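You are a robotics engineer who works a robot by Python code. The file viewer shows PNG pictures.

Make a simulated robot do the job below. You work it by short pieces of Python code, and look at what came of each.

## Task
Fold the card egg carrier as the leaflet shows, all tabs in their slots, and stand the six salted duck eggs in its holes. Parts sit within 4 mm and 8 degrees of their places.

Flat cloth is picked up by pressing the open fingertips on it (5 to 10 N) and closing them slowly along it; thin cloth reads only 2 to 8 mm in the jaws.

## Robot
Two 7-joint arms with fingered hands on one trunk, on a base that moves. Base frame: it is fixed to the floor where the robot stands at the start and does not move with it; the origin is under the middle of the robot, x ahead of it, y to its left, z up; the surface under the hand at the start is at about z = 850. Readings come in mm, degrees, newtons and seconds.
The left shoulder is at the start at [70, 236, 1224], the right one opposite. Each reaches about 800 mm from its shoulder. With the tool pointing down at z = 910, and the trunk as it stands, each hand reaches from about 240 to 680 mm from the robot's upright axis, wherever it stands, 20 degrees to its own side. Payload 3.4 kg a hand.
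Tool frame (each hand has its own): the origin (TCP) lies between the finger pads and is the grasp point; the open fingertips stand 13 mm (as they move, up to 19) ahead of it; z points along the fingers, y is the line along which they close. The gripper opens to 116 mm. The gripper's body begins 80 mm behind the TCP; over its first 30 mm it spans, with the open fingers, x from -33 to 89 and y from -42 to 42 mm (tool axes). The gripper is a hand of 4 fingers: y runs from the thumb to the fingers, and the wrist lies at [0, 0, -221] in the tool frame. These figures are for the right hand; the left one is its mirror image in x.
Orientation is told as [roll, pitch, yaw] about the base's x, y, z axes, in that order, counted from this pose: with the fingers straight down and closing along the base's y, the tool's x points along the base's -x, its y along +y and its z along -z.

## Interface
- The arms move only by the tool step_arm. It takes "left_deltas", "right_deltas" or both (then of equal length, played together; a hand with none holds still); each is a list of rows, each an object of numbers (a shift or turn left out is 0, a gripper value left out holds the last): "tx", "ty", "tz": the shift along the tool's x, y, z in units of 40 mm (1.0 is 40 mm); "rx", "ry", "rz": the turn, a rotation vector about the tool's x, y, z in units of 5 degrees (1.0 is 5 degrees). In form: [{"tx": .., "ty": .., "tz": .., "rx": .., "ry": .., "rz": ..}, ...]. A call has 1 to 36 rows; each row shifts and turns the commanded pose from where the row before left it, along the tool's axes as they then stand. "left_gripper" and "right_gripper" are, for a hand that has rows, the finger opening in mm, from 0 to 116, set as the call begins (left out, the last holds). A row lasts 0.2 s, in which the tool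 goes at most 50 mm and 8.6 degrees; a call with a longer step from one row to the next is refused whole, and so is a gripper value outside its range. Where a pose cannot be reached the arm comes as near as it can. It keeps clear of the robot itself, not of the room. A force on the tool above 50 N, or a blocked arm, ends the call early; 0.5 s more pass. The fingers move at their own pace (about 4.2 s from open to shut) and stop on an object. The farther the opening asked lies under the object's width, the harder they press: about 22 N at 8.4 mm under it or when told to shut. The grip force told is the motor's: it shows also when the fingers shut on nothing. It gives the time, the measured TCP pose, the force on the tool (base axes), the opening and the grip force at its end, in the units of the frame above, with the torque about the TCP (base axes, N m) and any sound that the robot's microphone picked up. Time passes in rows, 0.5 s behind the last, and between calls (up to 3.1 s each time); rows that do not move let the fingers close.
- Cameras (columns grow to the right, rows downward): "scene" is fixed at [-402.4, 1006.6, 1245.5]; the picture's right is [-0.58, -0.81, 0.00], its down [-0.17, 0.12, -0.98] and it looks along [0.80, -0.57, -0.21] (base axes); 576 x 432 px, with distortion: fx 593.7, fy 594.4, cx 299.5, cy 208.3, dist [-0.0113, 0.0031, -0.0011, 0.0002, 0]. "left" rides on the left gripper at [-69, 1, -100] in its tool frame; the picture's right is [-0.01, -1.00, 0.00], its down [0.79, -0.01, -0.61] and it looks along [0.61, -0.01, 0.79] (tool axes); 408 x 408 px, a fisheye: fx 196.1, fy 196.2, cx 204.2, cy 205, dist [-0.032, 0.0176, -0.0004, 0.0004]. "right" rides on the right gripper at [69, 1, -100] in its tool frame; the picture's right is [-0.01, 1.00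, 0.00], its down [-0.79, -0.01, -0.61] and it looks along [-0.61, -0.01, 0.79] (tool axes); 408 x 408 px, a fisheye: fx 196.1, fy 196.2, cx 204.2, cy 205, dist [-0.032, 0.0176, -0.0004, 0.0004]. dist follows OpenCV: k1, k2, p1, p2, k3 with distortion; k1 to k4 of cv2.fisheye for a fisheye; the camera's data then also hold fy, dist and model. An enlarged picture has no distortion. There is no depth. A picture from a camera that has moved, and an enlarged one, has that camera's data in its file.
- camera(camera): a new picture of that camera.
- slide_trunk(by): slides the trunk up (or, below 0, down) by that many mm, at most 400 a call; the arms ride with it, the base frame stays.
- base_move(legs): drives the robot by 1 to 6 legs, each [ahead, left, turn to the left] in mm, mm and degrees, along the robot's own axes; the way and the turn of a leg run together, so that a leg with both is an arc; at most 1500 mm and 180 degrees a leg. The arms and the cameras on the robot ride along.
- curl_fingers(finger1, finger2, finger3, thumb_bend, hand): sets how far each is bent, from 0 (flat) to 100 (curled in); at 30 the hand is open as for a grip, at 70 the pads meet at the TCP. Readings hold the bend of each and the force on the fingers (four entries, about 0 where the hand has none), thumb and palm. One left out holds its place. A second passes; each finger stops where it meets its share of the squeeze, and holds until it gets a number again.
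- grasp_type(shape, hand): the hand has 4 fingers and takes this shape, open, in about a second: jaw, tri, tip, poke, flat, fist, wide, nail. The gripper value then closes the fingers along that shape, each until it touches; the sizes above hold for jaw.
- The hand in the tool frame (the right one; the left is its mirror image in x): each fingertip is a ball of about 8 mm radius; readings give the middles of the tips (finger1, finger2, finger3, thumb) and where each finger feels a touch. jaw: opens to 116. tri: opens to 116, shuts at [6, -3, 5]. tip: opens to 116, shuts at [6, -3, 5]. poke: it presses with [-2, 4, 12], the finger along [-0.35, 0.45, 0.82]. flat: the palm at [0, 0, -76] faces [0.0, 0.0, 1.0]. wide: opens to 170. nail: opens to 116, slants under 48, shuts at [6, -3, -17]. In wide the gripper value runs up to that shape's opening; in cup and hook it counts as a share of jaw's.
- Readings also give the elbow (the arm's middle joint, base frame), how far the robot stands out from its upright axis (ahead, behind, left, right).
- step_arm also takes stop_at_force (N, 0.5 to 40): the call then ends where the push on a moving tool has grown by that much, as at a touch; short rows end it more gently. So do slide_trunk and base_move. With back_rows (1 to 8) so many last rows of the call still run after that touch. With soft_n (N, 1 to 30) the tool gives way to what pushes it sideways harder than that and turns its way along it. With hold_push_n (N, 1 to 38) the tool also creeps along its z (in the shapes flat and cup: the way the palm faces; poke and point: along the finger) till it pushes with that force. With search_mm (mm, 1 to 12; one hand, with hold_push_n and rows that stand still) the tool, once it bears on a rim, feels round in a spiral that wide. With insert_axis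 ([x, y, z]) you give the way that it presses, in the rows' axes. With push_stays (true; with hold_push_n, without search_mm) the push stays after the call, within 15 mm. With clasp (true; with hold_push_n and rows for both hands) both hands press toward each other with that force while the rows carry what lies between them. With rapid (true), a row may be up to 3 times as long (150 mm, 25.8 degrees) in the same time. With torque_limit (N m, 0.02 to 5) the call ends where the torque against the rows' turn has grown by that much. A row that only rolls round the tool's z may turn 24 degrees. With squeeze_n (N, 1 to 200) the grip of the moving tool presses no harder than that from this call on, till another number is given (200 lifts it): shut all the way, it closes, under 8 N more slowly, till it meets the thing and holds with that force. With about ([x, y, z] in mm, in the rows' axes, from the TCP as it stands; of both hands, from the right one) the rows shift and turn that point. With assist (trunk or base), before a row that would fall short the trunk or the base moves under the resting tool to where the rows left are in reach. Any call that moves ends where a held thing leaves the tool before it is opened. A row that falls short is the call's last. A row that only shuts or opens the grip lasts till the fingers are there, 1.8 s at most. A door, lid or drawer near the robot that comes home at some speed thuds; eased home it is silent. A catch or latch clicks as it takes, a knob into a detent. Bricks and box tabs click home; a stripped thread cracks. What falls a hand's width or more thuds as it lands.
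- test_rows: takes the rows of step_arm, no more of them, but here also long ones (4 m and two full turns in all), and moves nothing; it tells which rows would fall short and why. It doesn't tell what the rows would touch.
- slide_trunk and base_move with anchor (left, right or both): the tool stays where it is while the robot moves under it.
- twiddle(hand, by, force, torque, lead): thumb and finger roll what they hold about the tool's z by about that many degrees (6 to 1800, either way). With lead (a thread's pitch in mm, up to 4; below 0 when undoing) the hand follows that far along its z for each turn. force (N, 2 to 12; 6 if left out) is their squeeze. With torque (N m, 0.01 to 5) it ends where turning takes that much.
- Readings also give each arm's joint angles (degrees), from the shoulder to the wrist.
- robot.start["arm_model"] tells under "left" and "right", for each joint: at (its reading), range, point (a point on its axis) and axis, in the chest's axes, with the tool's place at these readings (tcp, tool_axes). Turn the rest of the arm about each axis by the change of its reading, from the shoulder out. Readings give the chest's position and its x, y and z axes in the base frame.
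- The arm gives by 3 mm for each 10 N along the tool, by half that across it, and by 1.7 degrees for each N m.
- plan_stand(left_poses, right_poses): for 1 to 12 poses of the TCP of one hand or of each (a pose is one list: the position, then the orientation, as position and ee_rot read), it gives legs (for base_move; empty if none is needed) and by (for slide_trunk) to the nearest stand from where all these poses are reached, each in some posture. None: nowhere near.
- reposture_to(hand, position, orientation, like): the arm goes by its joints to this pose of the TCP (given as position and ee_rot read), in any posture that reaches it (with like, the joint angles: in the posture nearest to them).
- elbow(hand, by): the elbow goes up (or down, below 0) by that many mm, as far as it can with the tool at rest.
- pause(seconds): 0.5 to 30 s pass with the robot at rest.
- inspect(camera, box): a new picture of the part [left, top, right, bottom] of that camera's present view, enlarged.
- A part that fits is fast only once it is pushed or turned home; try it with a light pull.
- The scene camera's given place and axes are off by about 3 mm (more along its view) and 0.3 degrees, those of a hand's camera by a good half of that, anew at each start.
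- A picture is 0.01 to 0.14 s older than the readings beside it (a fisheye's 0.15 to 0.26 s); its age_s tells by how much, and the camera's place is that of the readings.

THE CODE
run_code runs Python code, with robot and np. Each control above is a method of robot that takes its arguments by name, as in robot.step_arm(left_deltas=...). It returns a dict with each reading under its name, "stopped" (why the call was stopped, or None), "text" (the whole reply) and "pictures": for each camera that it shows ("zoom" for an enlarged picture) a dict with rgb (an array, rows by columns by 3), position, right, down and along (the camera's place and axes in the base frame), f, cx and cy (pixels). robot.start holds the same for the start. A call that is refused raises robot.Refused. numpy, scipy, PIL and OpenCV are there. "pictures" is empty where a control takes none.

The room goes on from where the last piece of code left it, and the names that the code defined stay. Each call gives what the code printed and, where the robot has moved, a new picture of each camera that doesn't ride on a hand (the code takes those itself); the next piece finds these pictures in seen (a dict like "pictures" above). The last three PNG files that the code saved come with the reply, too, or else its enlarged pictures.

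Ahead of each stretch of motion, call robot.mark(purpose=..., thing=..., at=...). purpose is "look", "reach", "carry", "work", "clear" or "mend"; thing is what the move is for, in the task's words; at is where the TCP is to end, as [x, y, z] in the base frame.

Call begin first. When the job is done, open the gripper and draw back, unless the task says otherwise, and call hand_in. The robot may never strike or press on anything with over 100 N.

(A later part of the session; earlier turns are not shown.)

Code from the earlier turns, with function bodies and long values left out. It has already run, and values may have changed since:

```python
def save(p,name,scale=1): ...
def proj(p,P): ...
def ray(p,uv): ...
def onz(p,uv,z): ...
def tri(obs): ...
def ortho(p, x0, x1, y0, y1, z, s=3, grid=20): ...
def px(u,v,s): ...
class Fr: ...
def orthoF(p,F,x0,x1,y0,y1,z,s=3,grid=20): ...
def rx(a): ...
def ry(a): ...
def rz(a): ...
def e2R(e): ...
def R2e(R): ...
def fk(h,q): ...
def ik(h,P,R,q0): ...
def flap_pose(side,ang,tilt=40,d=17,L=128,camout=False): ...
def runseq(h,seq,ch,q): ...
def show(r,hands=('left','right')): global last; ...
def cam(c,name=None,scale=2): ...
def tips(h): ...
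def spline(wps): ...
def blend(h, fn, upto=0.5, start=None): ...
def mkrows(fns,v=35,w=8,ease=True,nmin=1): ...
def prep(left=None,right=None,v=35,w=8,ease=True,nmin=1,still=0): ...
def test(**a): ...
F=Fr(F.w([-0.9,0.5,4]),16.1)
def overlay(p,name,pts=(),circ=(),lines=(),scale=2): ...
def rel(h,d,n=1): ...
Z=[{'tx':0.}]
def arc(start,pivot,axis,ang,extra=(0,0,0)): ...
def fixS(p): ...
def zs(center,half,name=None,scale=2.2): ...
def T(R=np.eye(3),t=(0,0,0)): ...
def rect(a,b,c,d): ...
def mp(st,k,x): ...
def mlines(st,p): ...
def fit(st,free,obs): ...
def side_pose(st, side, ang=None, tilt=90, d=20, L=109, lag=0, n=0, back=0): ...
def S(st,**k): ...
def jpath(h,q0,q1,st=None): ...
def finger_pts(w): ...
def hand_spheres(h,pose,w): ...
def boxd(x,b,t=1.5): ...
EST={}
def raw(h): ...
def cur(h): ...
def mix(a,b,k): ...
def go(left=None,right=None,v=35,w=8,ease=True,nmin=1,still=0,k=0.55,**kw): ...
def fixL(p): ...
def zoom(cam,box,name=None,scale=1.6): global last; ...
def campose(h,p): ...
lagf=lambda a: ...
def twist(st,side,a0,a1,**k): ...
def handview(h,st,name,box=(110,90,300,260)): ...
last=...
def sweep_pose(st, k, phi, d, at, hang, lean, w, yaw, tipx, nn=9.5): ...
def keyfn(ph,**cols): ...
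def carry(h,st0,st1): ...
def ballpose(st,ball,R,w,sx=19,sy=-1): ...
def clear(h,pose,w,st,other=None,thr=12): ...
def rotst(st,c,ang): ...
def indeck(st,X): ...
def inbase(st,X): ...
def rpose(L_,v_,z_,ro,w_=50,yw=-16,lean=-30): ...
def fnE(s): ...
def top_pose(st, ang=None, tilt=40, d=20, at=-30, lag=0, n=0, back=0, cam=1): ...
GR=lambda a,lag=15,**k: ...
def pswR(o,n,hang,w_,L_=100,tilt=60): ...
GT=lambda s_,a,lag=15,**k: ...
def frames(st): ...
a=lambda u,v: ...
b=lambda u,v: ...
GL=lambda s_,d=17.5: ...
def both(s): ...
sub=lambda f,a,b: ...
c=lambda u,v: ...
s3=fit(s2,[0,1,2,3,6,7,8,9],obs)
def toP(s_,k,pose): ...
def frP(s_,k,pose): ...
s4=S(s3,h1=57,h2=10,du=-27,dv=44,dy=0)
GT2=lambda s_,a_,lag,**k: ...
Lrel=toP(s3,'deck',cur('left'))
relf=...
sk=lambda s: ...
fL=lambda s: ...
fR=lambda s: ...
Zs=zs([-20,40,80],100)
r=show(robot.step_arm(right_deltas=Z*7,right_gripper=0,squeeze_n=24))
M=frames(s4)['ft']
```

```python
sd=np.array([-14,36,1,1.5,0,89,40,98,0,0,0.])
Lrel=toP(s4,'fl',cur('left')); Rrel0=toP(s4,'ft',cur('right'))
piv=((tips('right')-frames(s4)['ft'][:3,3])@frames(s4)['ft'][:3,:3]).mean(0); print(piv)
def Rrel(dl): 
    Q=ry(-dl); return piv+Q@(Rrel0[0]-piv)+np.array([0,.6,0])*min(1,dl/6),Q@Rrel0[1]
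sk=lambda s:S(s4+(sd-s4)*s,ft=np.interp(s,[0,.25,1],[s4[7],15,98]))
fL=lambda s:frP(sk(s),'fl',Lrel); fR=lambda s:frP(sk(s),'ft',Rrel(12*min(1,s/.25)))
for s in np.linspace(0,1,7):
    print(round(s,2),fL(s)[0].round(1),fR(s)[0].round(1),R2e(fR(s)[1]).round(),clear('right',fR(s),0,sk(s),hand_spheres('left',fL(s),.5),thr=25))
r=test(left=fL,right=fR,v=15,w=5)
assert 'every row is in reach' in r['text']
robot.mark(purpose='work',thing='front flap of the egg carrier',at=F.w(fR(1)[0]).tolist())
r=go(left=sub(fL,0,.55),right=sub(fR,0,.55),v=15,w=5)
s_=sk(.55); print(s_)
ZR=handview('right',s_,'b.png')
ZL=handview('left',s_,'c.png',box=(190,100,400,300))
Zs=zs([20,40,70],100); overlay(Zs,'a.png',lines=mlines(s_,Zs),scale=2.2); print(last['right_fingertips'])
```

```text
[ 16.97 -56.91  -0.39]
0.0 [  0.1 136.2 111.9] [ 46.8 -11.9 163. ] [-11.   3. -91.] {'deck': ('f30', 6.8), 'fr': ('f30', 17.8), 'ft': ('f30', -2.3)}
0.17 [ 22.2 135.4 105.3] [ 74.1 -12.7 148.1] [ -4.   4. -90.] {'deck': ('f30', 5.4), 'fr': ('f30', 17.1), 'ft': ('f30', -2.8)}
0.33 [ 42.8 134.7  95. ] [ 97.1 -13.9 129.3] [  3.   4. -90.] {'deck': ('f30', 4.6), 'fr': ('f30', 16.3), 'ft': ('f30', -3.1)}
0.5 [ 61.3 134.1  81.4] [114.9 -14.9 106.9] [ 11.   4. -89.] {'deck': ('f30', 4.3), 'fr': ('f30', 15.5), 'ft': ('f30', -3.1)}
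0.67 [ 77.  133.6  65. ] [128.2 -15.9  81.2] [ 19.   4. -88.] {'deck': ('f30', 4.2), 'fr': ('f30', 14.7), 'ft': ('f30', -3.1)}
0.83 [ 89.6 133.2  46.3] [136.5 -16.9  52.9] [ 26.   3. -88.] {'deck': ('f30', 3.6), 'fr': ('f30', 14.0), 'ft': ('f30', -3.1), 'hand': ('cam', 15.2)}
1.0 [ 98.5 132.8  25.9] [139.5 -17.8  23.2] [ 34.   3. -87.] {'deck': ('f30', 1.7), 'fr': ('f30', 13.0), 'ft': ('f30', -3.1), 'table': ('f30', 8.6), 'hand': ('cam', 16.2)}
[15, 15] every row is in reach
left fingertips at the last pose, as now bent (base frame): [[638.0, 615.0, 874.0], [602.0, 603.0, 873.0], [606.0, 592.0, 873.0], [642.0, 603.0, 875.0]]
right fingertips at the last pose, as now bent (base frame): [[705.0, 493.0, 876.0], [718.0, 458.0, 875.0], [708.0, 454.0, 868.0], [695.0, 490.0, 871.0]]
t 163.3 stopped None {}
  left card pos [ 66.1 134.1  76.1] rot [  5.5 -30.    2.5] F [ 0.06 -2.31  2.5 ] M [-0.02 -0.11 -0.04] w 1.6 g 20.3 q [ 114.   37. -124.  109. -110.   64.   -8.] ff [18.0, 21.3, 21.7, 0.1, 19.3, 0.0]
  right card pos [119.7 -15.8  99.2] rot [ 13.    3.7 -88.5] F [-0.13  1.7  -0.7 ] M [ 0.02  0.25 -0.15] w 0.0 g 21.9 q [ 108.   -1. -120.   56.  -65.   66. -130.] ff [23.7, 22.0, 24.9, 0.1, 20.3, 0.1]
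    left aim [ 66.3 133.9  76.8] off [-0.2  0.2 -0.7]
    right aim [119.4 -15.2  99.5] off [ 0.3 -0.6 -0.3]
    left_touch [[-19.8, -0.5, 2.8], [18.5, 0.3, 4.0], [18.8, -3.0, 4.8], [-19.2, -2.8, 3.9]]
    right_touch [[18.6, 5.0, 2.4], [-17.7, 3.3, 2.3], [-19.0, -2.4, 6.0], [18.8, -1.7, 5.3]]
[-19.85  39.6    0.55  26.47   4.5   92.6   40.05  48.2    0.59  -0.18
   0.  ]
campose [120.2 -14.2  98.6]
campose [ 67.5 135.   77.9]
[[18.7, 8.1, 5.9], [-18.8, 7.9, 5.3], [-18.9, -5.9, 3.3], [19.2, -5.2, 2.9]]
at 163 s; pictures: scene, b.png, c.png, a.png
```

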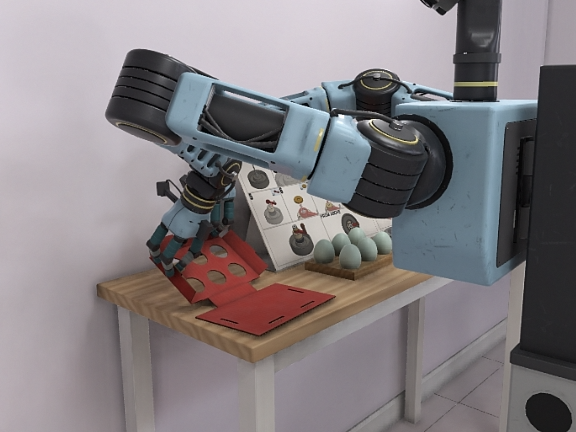

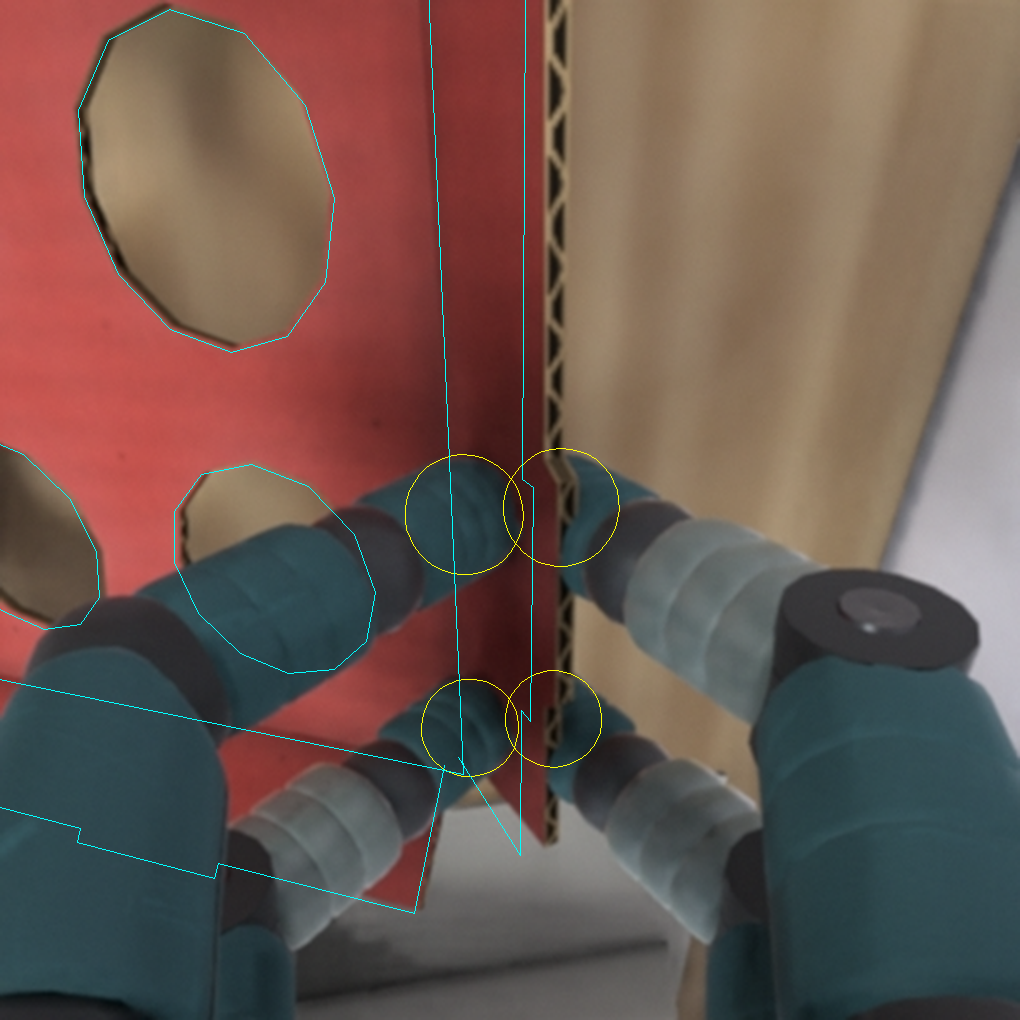

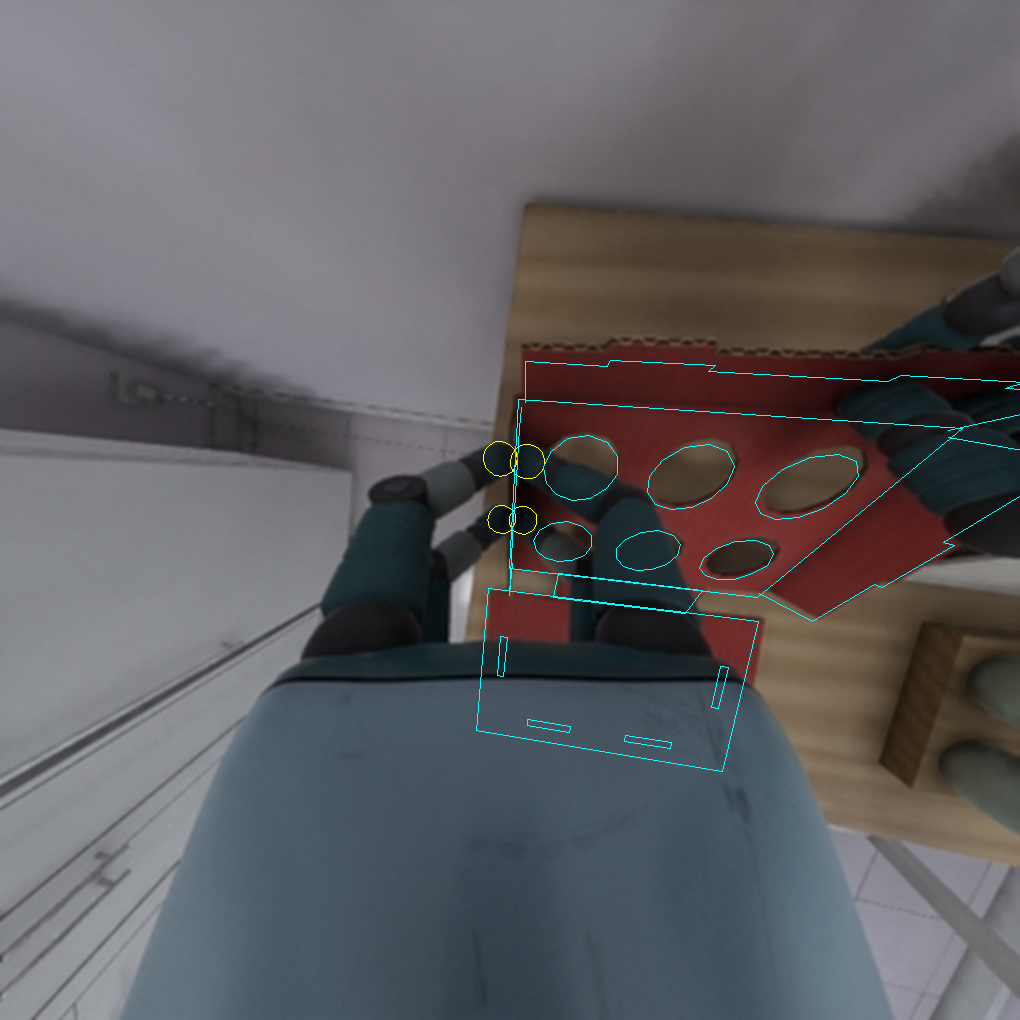

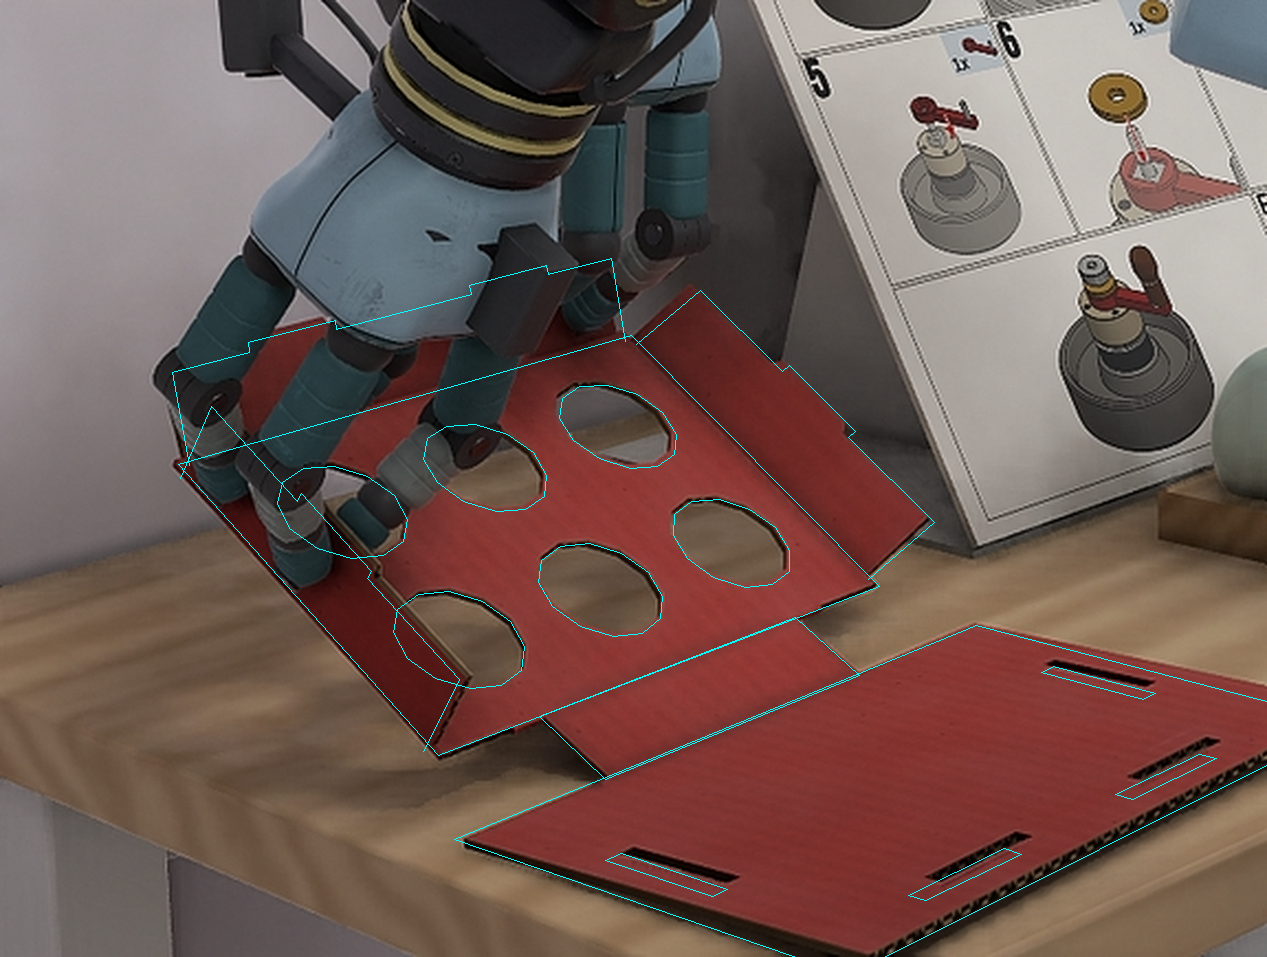

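```python
obs=[(ZL,'ft',(28.4,91,1.5),c(523,348)),(ZL,'ft',(31.4,28,1.5),c(714,343)),(ZL,'fr',(4,-28.4,1.5),c(815,618)),(ZL,'base',(0,-112.5,1.5),c(763,619)),
(ZR,'ft',(28.4,-91,1.5),c(545,845)),(ZR,'deck',(93,0,1.5),c(204,177)),(ZR,'fr',(124,-28.4,1.5),c(418,910)),(Zs,'base',(0,112.5,1.5),a(462,841)),(Zs,'base',(0,-112.5,1.5),a(975,626)),(Zs,'fr',(4,-28.4,1.5),a(930,518)),(Zs,'fr',(124,-28.4,1.5),a(692,284))]
s5=fit(s_,[0,1,2,3,6,7,8,9],obs)
M=frames(s5)['ft']; print(((tips('right')-M[:3,3])@M[:3,:3]).round(1)); print('lag',np.degrees(np.arctan2(-toP(s5,'ft',cur('right'))[1][2,2],-toP(s5,'ft',cur('right'))[1][0,2])))
s55=S(s_,ft=s_[7]-13); sd2=S(sd,ft=94.5)
sk=lambda s:s55+(sd2-s55)*s
fL=blend('left',lambda s:frP(sk(s),'fl',Lrel)); fR=blend('right',lambda s:frP(sk(s),'ft',Rrel(25)))
print('start offset',cur('right')[0]-frP(sk(0),'ft',Rrel(25))[0])
for s in np.linspace(0,1,5):
    print(round(s,2),fL(s)[0].round(1),fR(s)[0].round(1),R2e(fR(s)[1]).round(),clear('right',fR(s),-3,sk(s),hand_spheres('left',fL(s),.5),thr=25))
r=test(left=fL,right=fR,v=15,w=5)
```

```text
fit [-18.8  38.7   1.5  27.2   4.5  92.6  39.5  35.7   0.8  -0.4   0. ] res mm [-0.5  0.4 -0.3  1.7  0.4  0.6 -2.   0.1  3.2 -0.  -0.3  2.   1.2  1.2
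 -0.9 -0.2 -1.  -1.5 -0.1 -0.   0.8  0.3]
[[ 19.1 -39.6  -3.9]
 [ 16.9 -77.1  -4.4]
 [ 10.5 -77.1   8. ]
 [ 13.8 -39.1   8.6]]
lag 35.70253209903593
start offset [-3.48 -0.36  1.07]
0.0 [ 66.2 134.   76.4] [119.6 -15.6  99.3] [ 13.   4. -89.] {'deck': ('f30', 4.1), 'fr': ('f30', 15.2), 'ft': ('f10', -8.0)}
0.25 [ 76.6 133.7  65.3] [129.1 -16.1  81.6] [ 21.   4. -88.] {'deck': ('f30', 3.6), 'fr': ('f30', 14.7), 'ft': ('f10', -6.4)}
0.5 [ 85.6 133.3  53.1] [136.3 -16.5  62.6] [ 28.   3. -87.] {'deck': ('f30', 2.8), 'fr': ('f30', 14.2), 'ft': ('f30', -5.6), 'hand': ('cam', 14.7)}
0.75 [ 92.9 133.   39.8] [139.3 -17.2  43.1] [ 36.   3. -87.] {'deck': ('f30', 2.7), 'fr': ('f30', 13.6), 'ft': ('f30', -5.6), 'hand': ('cam', 15.4)}
1.0 [ 98.5 132.8  25.9] [140.  -17.8  22.9] [ 43.   3. -86.] {'deck': ('f30', 1.8), 'fr': ('f31', 13.0), 'ft': ('f30', -5.6), 'table': ('f30', 8.8), 'hand': ('cam', 20.5)}
[8, 8] every row is in reach
left fingertips at the last pose, as now bent (base frame): [[638.0, 615.0, 875.0], [602.0, 603.0, 873.0], [606.0, 591.0, 872.0], [643.0, 603.0, 875.0]]
right fingertips at the last pose, as now bent (base frame): [[707.0, 494.0, 878.0], [719.0, 458.0, 877.0], [708.0, 455.0, 869.0], [696.0, 491.0, 871.0]]
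at 163 s; pictures: scene
```

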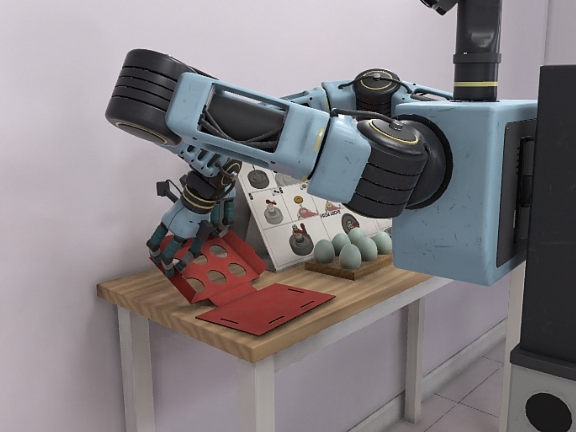

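```python
Lrel=toP(s5,'fl',cur('left')); Rr=toP(s5,'ft',cur('right'))
sd2=S(sd,ft=96,dy=1.5)
sk=lambda s:s5+(sd2-s5)*s
fL=lambda s:frP(sk(s),'fl',Lrel); fR=lambda s:frP(sk(s),'ft',(Rr[0]+np.array([1.5*s*s,0,0]),Rr[1]))
print(fL(1)[0],fR(1)[0],R2e(fR(1)[1]))
r=go(left=fL,right=fR,v=15,w=5)
s_=sk(1)
ZR=handview('right',s_,'b.png',box=(90,70,300,260))
ZL=handview('left',s_,'c.png',box=(190,100,400,300))
Zs=zs([50,40,30],100); overlay(Zs,'a.png',lines=mlines(s_,Zs),scale=2.2); print(last['right_fingertips'])
```

```text
[ 98.23 132.93  24.06] [137.04 -18.61  21.11] [ 43.23   3.56 -86.49]
t 165.4 stopped None {}
  left card pos [ 98.7 132.1  23. ] rot [3.  0.  2.3] F [-1.08  0.94  2.5 ] M [ 0.02 -0.12 -0.02] w 1.6 g 19.7 q [  98.   21. -115.   64.  -76.   76.  -49.] ff [19.0, 21.2, 21.1, 0.0, 17.6, 0.0]
  right card pos [138.  -17.9  21.3] rot [ 43.1   3.7 -86.6] F [ 0.6  -1.53  1.1 ] M [-0.01  0.17 -0.02] w 0.0 g 22.3 q [ 103.    4. -128.   82. -124.   47.  -79.] ff [22.6, 22.2, 22.8, 0.0, 21.6, 0.0]
    left aim [ 98.2 132.9  24.1] off [ 0.5 -0.9 -1.1]
    right aim [137.  -18.6  21.1] off [0.9 0.7 0.2]
    left_touch [[-19.2, 0.0, 4.0], [19.4, 0.5, 4.2], [18.6, -2.8, 5.8], [-19.1, -3.2, 3.0]]
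    right_touch [[19.2, 3.4, 3.5], [-18.0, 3.5, 3.6], [-18.5, -1.0, 5.1], [19.1, -0.8, 6.0]]
campose [138.4 -17.1  20.4]
campose [ 98.9 133.3  25.1]
[[18.7, 8.1, 5.9], [-18.8, 7.9, 5.3], [-19.8, -4.8, 3.1], [19.2, -5.2, 2.9]]
at 165 s; pictures: scene, b.png, c.png, a.png
```

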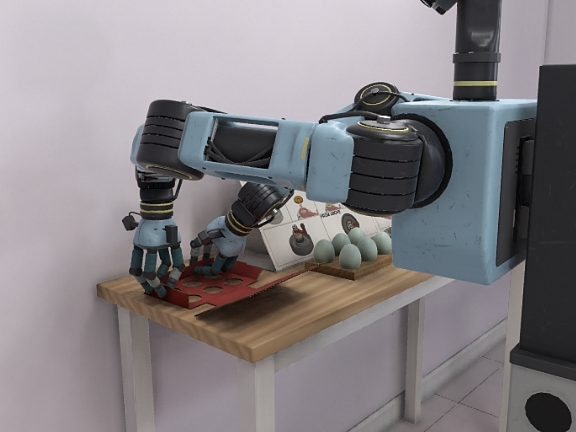

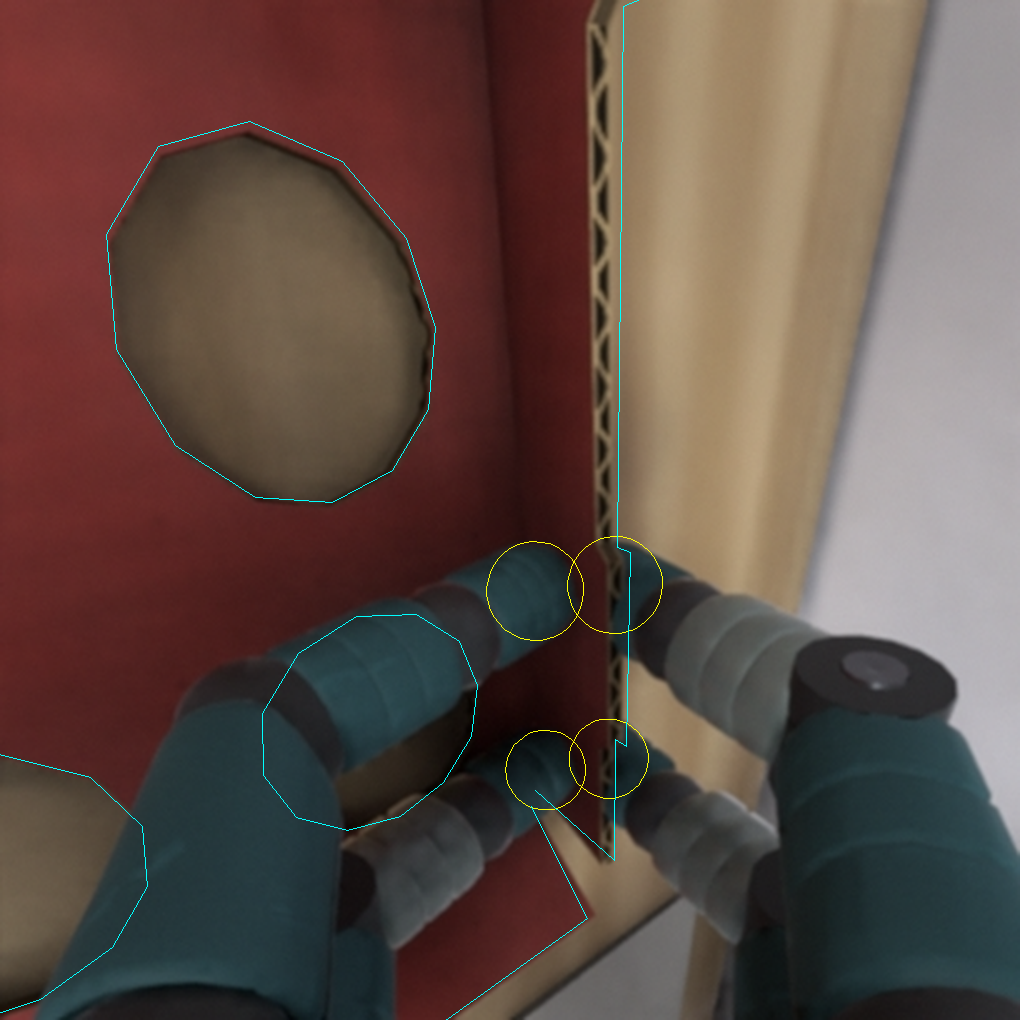

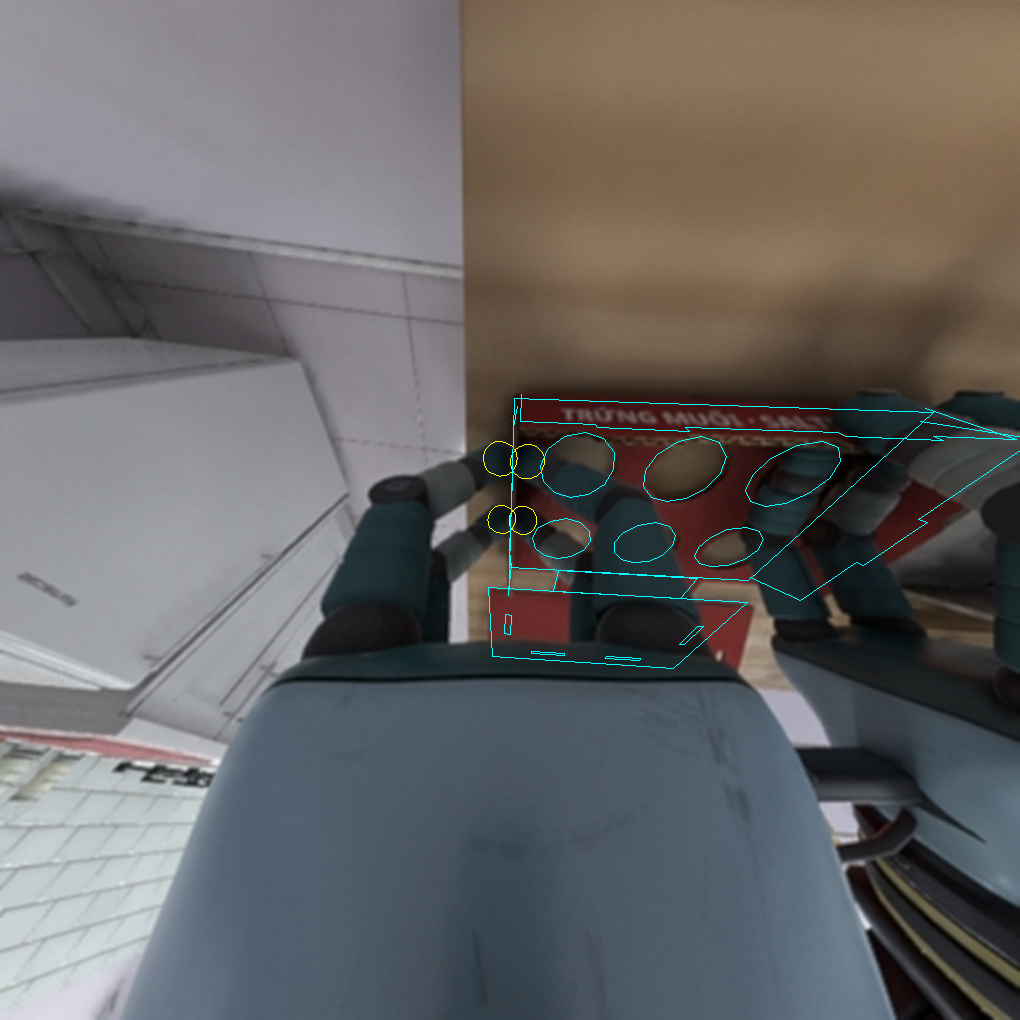

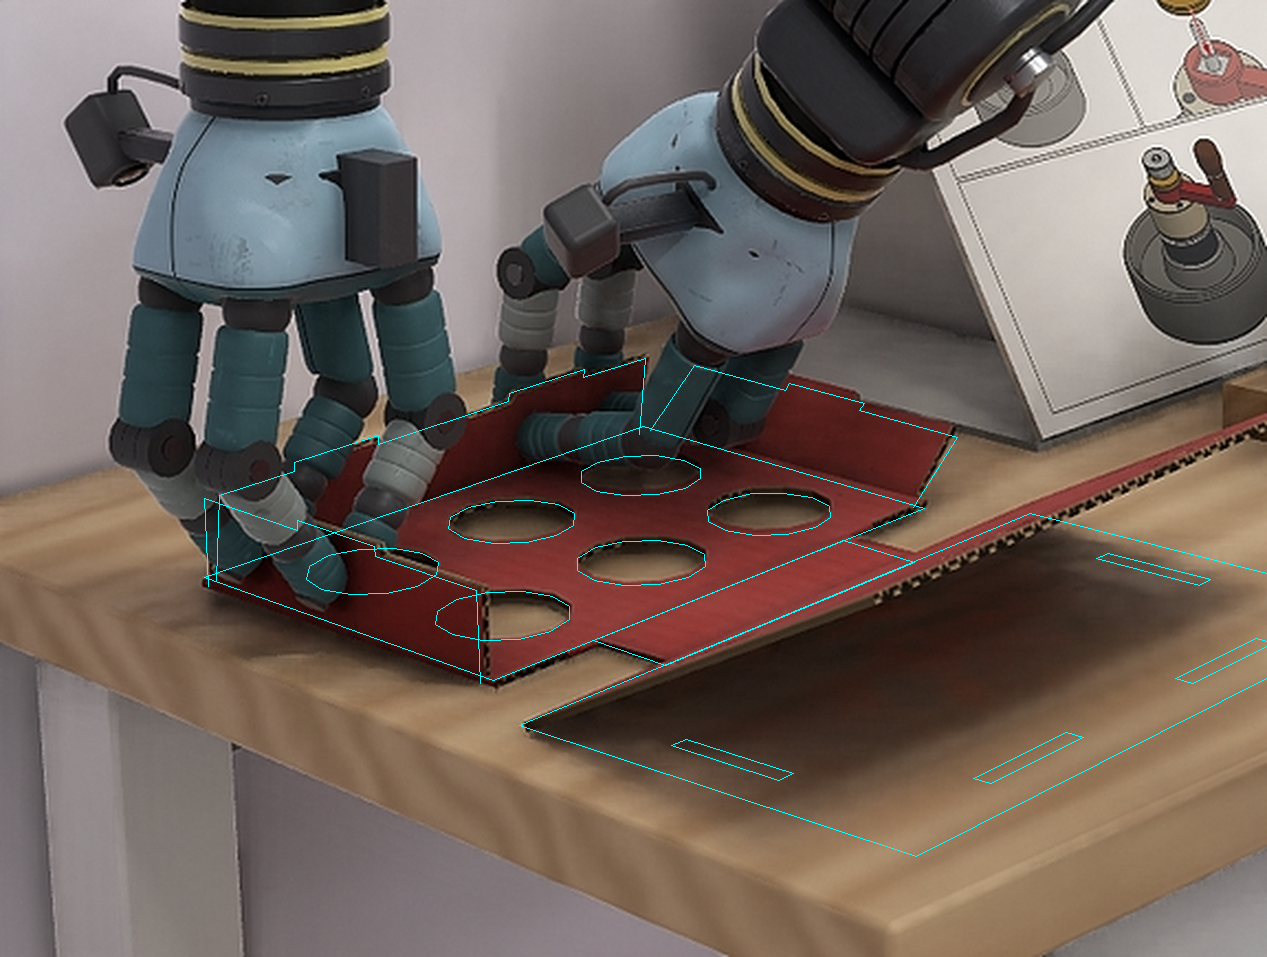

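```python
obs=[(ZL,'ft',(28.4,91,-1.5),c(521,428)),(ZL,'base',(0,-112.5,1.5),c(754,602)),
(ZR,'ft',(28.4,-91,1.5),c(602,860)),(ZR,'ft',(28.4,28,1.5),c(588,25)),(ZR,'deck',(93,0,1.5),c(270,318)),(ZR,'fr',(124,-28.4,1.5),c(592,915)),(Zs,'base',(0,112.5,1.5),a(526,724)),(Zs,'base',(-146,112.5,1.5),a(876,594)),(Zs,'fr',(4,-28.4,1.5),a(952,425)),
(Zs,'fl',(4,28.4,0),a(484,591)),(Zs,'wall',(29.7,55,1.5),a(600,640)),(Zs,'wall',(29.7,-55,1.5),a(846,534)),(Zs,'ft',(28.4,-91,1.5),a(647,358))]
s6=fit(np.r_[S(s_,h1=30.5)[:10],29],[0,1,2,3,5,6,7,8,9,10],obs)
print('deck corners',mp(s6,'deck',[(0,94.5,-1.5),(128,94.5,-1.5),(128,-94.5,-1.5),(0,-94.5,-1.5)]).round(1))
M=frames(s6)['fl']; print(((tips('left')-M[:3,3])@M[:3,:3]).round(1), tips('left').round(1))
sf=np.array([s6[0],s6[1],s6[2],s6[10],0,s6[5],s6[6],52,0,0,s6[10]])
print(R2e(sweep_pose(sf,'ft',90,28,-5,110,30,25.5,-90,-19)[1]),R2e(sweep_pose(sf,'ft',90,28,-5,110,-30,25.5,-90,-19)[1]))
```

```text
fit [-14.5  33.7   2.   27.6   0.   86.2  46.7 100.1   1.   -0.5  27.2] res mm [-0.3 -0.4 -1.1  1.7  0.6 -0.3  0.1 -2.1  3.   4.   0.7 -0.9  0.7  0.3
  0.3 -0.2  0.3  0.8  0.1  0.2  0.2 -0.   0.4  0.8  0.1  1.8]
deck corners [[ 11.5 129.3  -2.6]
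 [139.4 134.3  -1.7]
 [146.7 -54.6  -0.2]
 [ 18.8 -59.6  -1.1]]
[[106.4  20.2  -3.5]
 [ 68.4  19.7  -3.3]
 [ 67.8  18.1   8.8]
 [105.7  19.9   9.4]] [[117.5 138.4  19.5]
 [ 79.5 136.7  18.8]
 [ 79.4 124.5  18. ]
 [117.3 125.5  20.1]]
[ 22.8  -28.02 -99.19] [ 22.8   28.02 -76.85]
at 165 s; pictures: none, as the robot has not moved
```

```python
sf=np.array([-14.3,35.5,1.8,27.2,0,92,42,52,0,0,27.2])
AT,LEAN=-8,-30
SW=lambda ph,d,hang,nn,at=None,lean=None,s_=None:sweep_pose(sf if s_ is None else s_,'ft',ph,d,AT if at is None else at,hang,LEAN if lean is None else lean,25.5,-90,-19,nn)
kf=keyfn([50,68,88,105,128,150],d=[27,27.5,28,28.5,25,21],hang=[95,103,110,112,104,93],nn=[11.5,9.3,9,8.8,8.5,8.3])
oL=hand_spheres('left',cur('left'),.5)
for s in np.linspace(0,1,6):
    k=kf(s); p=SW(**k); print(round(k['ph']),p[0].round(1),clear('right',p,25.5,S(sf,ft=k['ph']),oL,thr=20))
p=SW(174,20,85,13); print(clear('right',p,25.5,S(sf,ft=174),oL,thr=20))
print('now',(tips('right')-frames(sf)['deck'][:3,3])@frames(sf)['deck'][:3,:3])
wps=[SW(84,24,113,10,-76,-4),SW(60,27,98,11.5,-70,-7),SW(50,27.5,93,12.5,-45,-17),SW(50,27,95,11.5)]
f=spline([cur('right')]+wps)
for s in np.linspace(0,1,11):
    P,R=f(s); w_=min(25.5,-3+s*60); X=np.array([P+R@[-19,sy*(w_/2+8),5] for sy in (1,-1)]); print(round(s,1),((X-frames(sf)['deck'][:3,3])@frames(sf)['deck'][:3,:3]).round(1).tolist(),R2e(R).round())
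test(right=wps,v=20,w=6)
```

```text
50 [147.4  46.5  23.8] {'deck': ('f30', 0.2), 'ft': ('f10', 1.0), 'table': ('f30', 3.2)}
68 [138.7  46.3  29.3] {'deck': ('f30', 3.9), 'ft': ('f20', -0.2), 'table': ('f30', 6.2), 'hand': ('cam', 15.6)}
88 [128.9  46.   32.1] {'deck': ('f30', 7.5), 'ft': ('f20', -0.5), 'table': ('f30', 7.0), 'hand': ('cam', 16.9)}
105 [119.9  45.7  33.4] {'deck': ('f30', 9.2), 'ft': ('f20', -0.7), 'table': ('f30', 7.8), 'hand': ('f10', 17.2)}
128 [111.   45.4  31.8] {'deck': ('f30', 5.9), 'ft': ('f20', -1.0), 'table': ('f30', 8.4), 'hand': ('f10', 15.6)}
150 [107.7  45.3  28.9] {'deck': ('f30', 6.0), 'ft': ('f20', -1.2), 'table': ('f30', 9.0), 'hand': ('cam', 14.8)}
{'deck': ('f20', 5.6), 'ft': ('f20', 3.5), 'table': ('f20', 8.5), 'hand': ('cam', 16.3)}
now [[129.79 -39.6   25.14]
 [130.31 -77.04  23.06]
 [119.56 -77.9   15.93]
 [118.01 -39.    18.27]]
0.0 [[129.1, -77.2, 22.3], [119.6, -76.9, 13.4]] [ 43.   4. -87.]
0.1 [[130.5, -77.1, 22.0], [115.3, -76.8, 10.7]] [ 37.   4. -87.]
0.2 [[132.8, -76.7, 21.6], [111.2, -76.5, 9.0]] [ 30.   4. -87.]
0.3 [[135.6, -76.1, 21.0], [107.3, -76.1, 8.5]] [ 24.   4. -87.]
0.4 [[140.9, -75.0, 20.3], [105.6, -75.1, 9.3]] [ 17.   4. -87.]
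0.5 [[148.7, -72.6, 19.1], [108.0, -72.6, 10.9]] [ 11.   5. -87.]
0.6 [[152.2, -68.1, 16.9], [111.0, -68.1, 12.0]] [  7.   8. -87.]
0.7 [[154.4, -55.7, 14.4], [113.0, -55.7, 11.6]] [  4.  13. -87.]
0.8 [[155.4, -40.9, 12.7], [113.9, -40.9, 10.5]] [  3.  19. -87.]
0.9 [[155.3, -25.3, 12.5], [113.9, -25.4, 9.8]] [  4.  24. -86.]
1.0 [[154.2, -8.0, 13.3], [112.8, -8.0, 9.7]] [  6.  30. -85.]
[12] right hand would fall short: row 8, 9 (row 8: the arm is stretched; short by 11.0 mm and 5.0 degrees; no clear posture reaches the last pose from here; it does with the base 100.0 mm ahead and 0.0 to the left; it does with the tool turned by [5.0, -12.0, -7.0] degrees about the base axes; with assist the robot looks for a place from which the rows are in reach)
right fingertips at the last pose, as now bent (base frame): [[694.0, 557.0, 882.0], [706.0, 526.0, 864.0], [694.0, 521.0, 864.0], [682.0, 552.0, 883.0]]
at 165 s; pictures: scene
```

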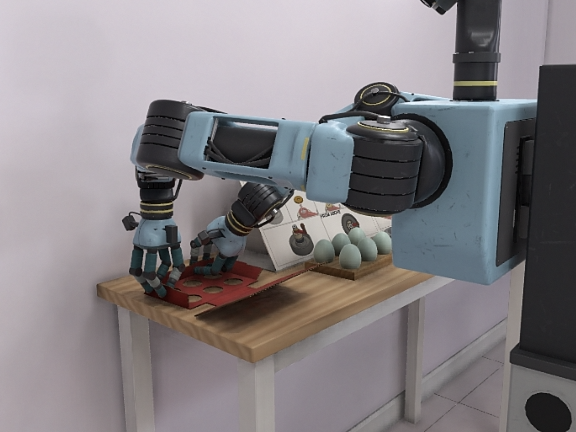

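```python
s6=np.array([-14.3,35.3,1.8,27.6,0,92,42,101,0.7,-0.3,27.2])
sf=np.array([-24,35.5,1.8,27.2,0,92,42,86,0,0,27.2])
Lrel=toP(s6,'deck',cur('left')); Rr=toP(s6,'ft',cur('right'))
piv=((tips('right')-frames(s6)['ft'][:3,3])@frames(s6)['ft'][:3,:3]).mean(0); print(piv)
def Rrel2(dl):
    Q=ry(-dl); return piv+Q@(Rr[0]-piv),Q@Rr[1]
sk=lambda s:s6+(sf-s6)*s
fL=lambda s:frP(sk(s),'deck',Lrel); fR=lambda s:frP(sk(s),'ft',Rrel2(-19*s))
print(fL(1)[0],fR(1)[0],R2e(fR(1)[1]))
wps=[SW(72,25,99,10,-74,-5),SW(66,26,97,9.5,-48,-17),SW(68,27,100,9.3)]
f=spline([fR(1)]+wps)
for s in np.linspace(0,1,11):
    P,R=f(s); w_=min(25.5,-3+s*100); X=np.array([P+R@[-19,sy*(w_/2+8),5] for sy in (1,-1)]); print(round(s,1),((X-frames(sf)['deck'][:3,3])@frames(sf)['deck'][:3,:3]).round(1).tolist(),R2e(R).round())
test(right=[fR(.5),fR(1)]+wps+[SW(105,28.5,112,8.8),SW(150,21,93,8.3),SW(174,20,85,12)],v=30,w=8)
```

```text
[ 18.89 -58.64  -0.02]
[ 89.2  132.28  22.4 ] [134.67 -18.26  21.37] [  8.68   4.07 -89.16]
0.0 [[134.1, -77.5, 17.6], [121.2, -77.2, 15.6]] [  9.   4. -89.]
0.1 [[136.1, -74.4, 19.2], [113.4, -74.3, 15.6]] [  9.   5. -88.]
0.2 [[141.5, -69.8, 20.3], [108.9, -70.2, 15.2]] [  9.   6. -87.]
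0.3 [[146.3, -64.1, 20.8], [105.2, -64.7, 14.8]] [  8.   9. -86.]
0.4 [[146.8, -57.7, 20.4], [105.6, -58.1, 14.9]] [  8.  12. -86.]
0.5 [[147.1, -50.8, 20.0], [106.0, -50.9, 14.8]] [  7.  16. -86.]
0.6 [[147.4, -43.5, 19.9], [106.2, -43.5, 14.8]] [  7.  19. -86.]
0.7 [[147.4, -35.6, 20.1], [106.3, -35.5, 14.7]] [  8.  22. -85.]
0.8 [[147.4, -27.0, 20.5], [106.3, -26.9, 14.5]] [  9.  24. -84.]
0.9 [[147.1, -17.8, 21.1], [106.2, -17.8, 14.4]] [ 10.  27. -83.]
1.0 [[146.7, -8.0, 21.6], [105.9, -8.0, 14.3]] [ 12.  29. -82.]
[15] every row is in reach
right fingertips at the last pose, as now bent (base frame): [[645.0, 541.0, 884.0], [654.0, 509.0, 866.0], [642.0, 504.0, 869.0], [634.0, 536.0, 888.0]]
at 165 s; pictures: scene
```

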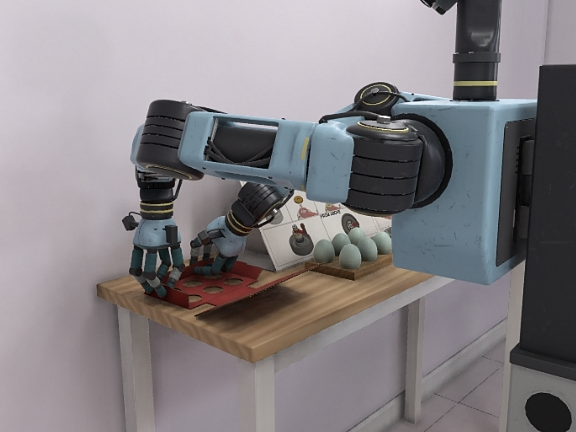

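```python
robot.mark(purpose='work',thing='front flap of the egg carrier',at=F.w(wps[-1][0]).tolist())
r=go(left=fL,right=fR,v=15,w=7)
r=show(robot.step_arm(left_deltas=Z*4,hold_push_n=25,push_stays=True)); EST['left']=raw('left')
r=go(right=wps,v=15,w=6,nmin=10,right_gripper=25.5)
s_=S(sf,ft=68)
ZR=handview('right',s_,'b.png',box=(90,70,300,260))
ZL=handview('left',s_,'c.png',box=(190,100,400,300))
Zs=zs([50,40,30],100); overlay(Zs,'a.png',lines=mlines(s_,Zs),scale=2.2); print(last['right_fingertips'])
print('now',((tips('right')-frames(sf)['deck'][:3,3])@frames(sf)['deck'][:3,:3]).round(1))
```

```text
t 167.4 stopped None {}
  left card pos [ 90.7 132.2  22.5] rot [3.3 0.2 1.9] F [ 1.05 -1.76  2.5 ] M [-0.04 -0.04 -0.06] w 1.6 g 19.9 q [  98.   23. -116.   67.  -76.   75.  -48.] ff [16.0, 21.9, 21.5, 0.1, 18.2, 0.0]
  right card pos [137.4 -19.7  21.1] rot [  8.7   4.  -89.1] F [-0.2   2.56  0.1 ] M [ 0.01  0.11 -0.04] w 0.0 g 21.9 q [  91.   -6. -111.   36.  -75.   69. -138.] ff [22.9, 21.6, 22.5, 0.0, 21.9, 0.0]
    left aim [ 89.2 132.3  22.4] off [ 1.5 -0.1  0.1]
    right aim [134.7 -18.3  21.4] off [ 2.8 -1.5 -0.3]
    left_touch [[-17.4, 0.9, 3.2], [18.9, 0.2, 4.0], [18.7, -2.6, 4.8], [-18.9, -2.5, 4.3]]
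    right_touch [[19.0, 2.8, 3.5], [-18.7, 1.6, 2.5], [-19.6, -1.9, 5.1], [18.8, -1.2, 4.8]]
t 168.5 stopped None {}
  left card pos [ 90.5 132.2  19.9] rot [3.1 0.  2. ] F [ 0.68 -2.69 23.3 ] M [-0.06  0.12 -0.05] w 2.2 g 20.3 q [  98.   22. -115.   66.  -76.   75.  -48.] ff [20.4, 23.7, 24.0, 0.0, 22.3, 0.0]
  right card pos [135.5 -19.5  20.8] rot [  9.2   3.7 -89.1] F [1.25 4.32 0.5 ] M [-0.11  0.09 -0.06] w 0.0 g 22.0 q [  91.   -7. -111.   36.  -75.   69. -138.] ff [23.0, 22.1, 22.5, 0.0, 19.7, 0.1]
t 170.8 stopped None {}
  left card pos [ 90.4 132.   19.8] rot [3.3 0.3 1.9] F [-0.48  0.87 24.4 ] M [-0.02  0.12 -0.1 ] w 2.9 g 19.7 q [  98.   22. -115.   66.  -76.   75.  -48.] ff [20.7, 24.5, 22.5, 0.1, 22.1, 0.1]
  right card pos [128.5  43.5  31.8] rot [ 12.1  29.5 -82.1] F [ 1.21 -0.87  0.6 ] M [-0.02 -0.    0.01] w 24.8 g 0.0 q [  85.    3.  -99.   46.  -68.   54. -149.] ff [0.0, 1.7, 0.0, 0.1, 0.0, 0.1]
    right aim [129.3  46.3  30.1] off [-0.8 -2.7  1.7]
    left_still pressing with 25
    left_touch [[-18.5, 0.0, 2.7], [18.6, 0.4, 3.6], [18.0, -2.2, 2.6], [-18.5, -2.8, 3.2]]
    right_touch [None, [-16.0, 17.9, -3.0], None, None]
campose [128.9  44.9  30.1]
campose [ 91.5 133.1  21.1]
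[[19.1, 20.9, 4.5], [-18.5, 20.5, 4.7], [-18.7, -20.8, 4.2], [19.3, -20.1, 4.9]]
now [[142.9  23.3  41.8]
 [146.   -9.2  23.1]
 [105.3  -9.6  16. ]
 [102.6  23.6  34.3]]
at 171 s; pictures: scene, b.png, c.png, a.png
```

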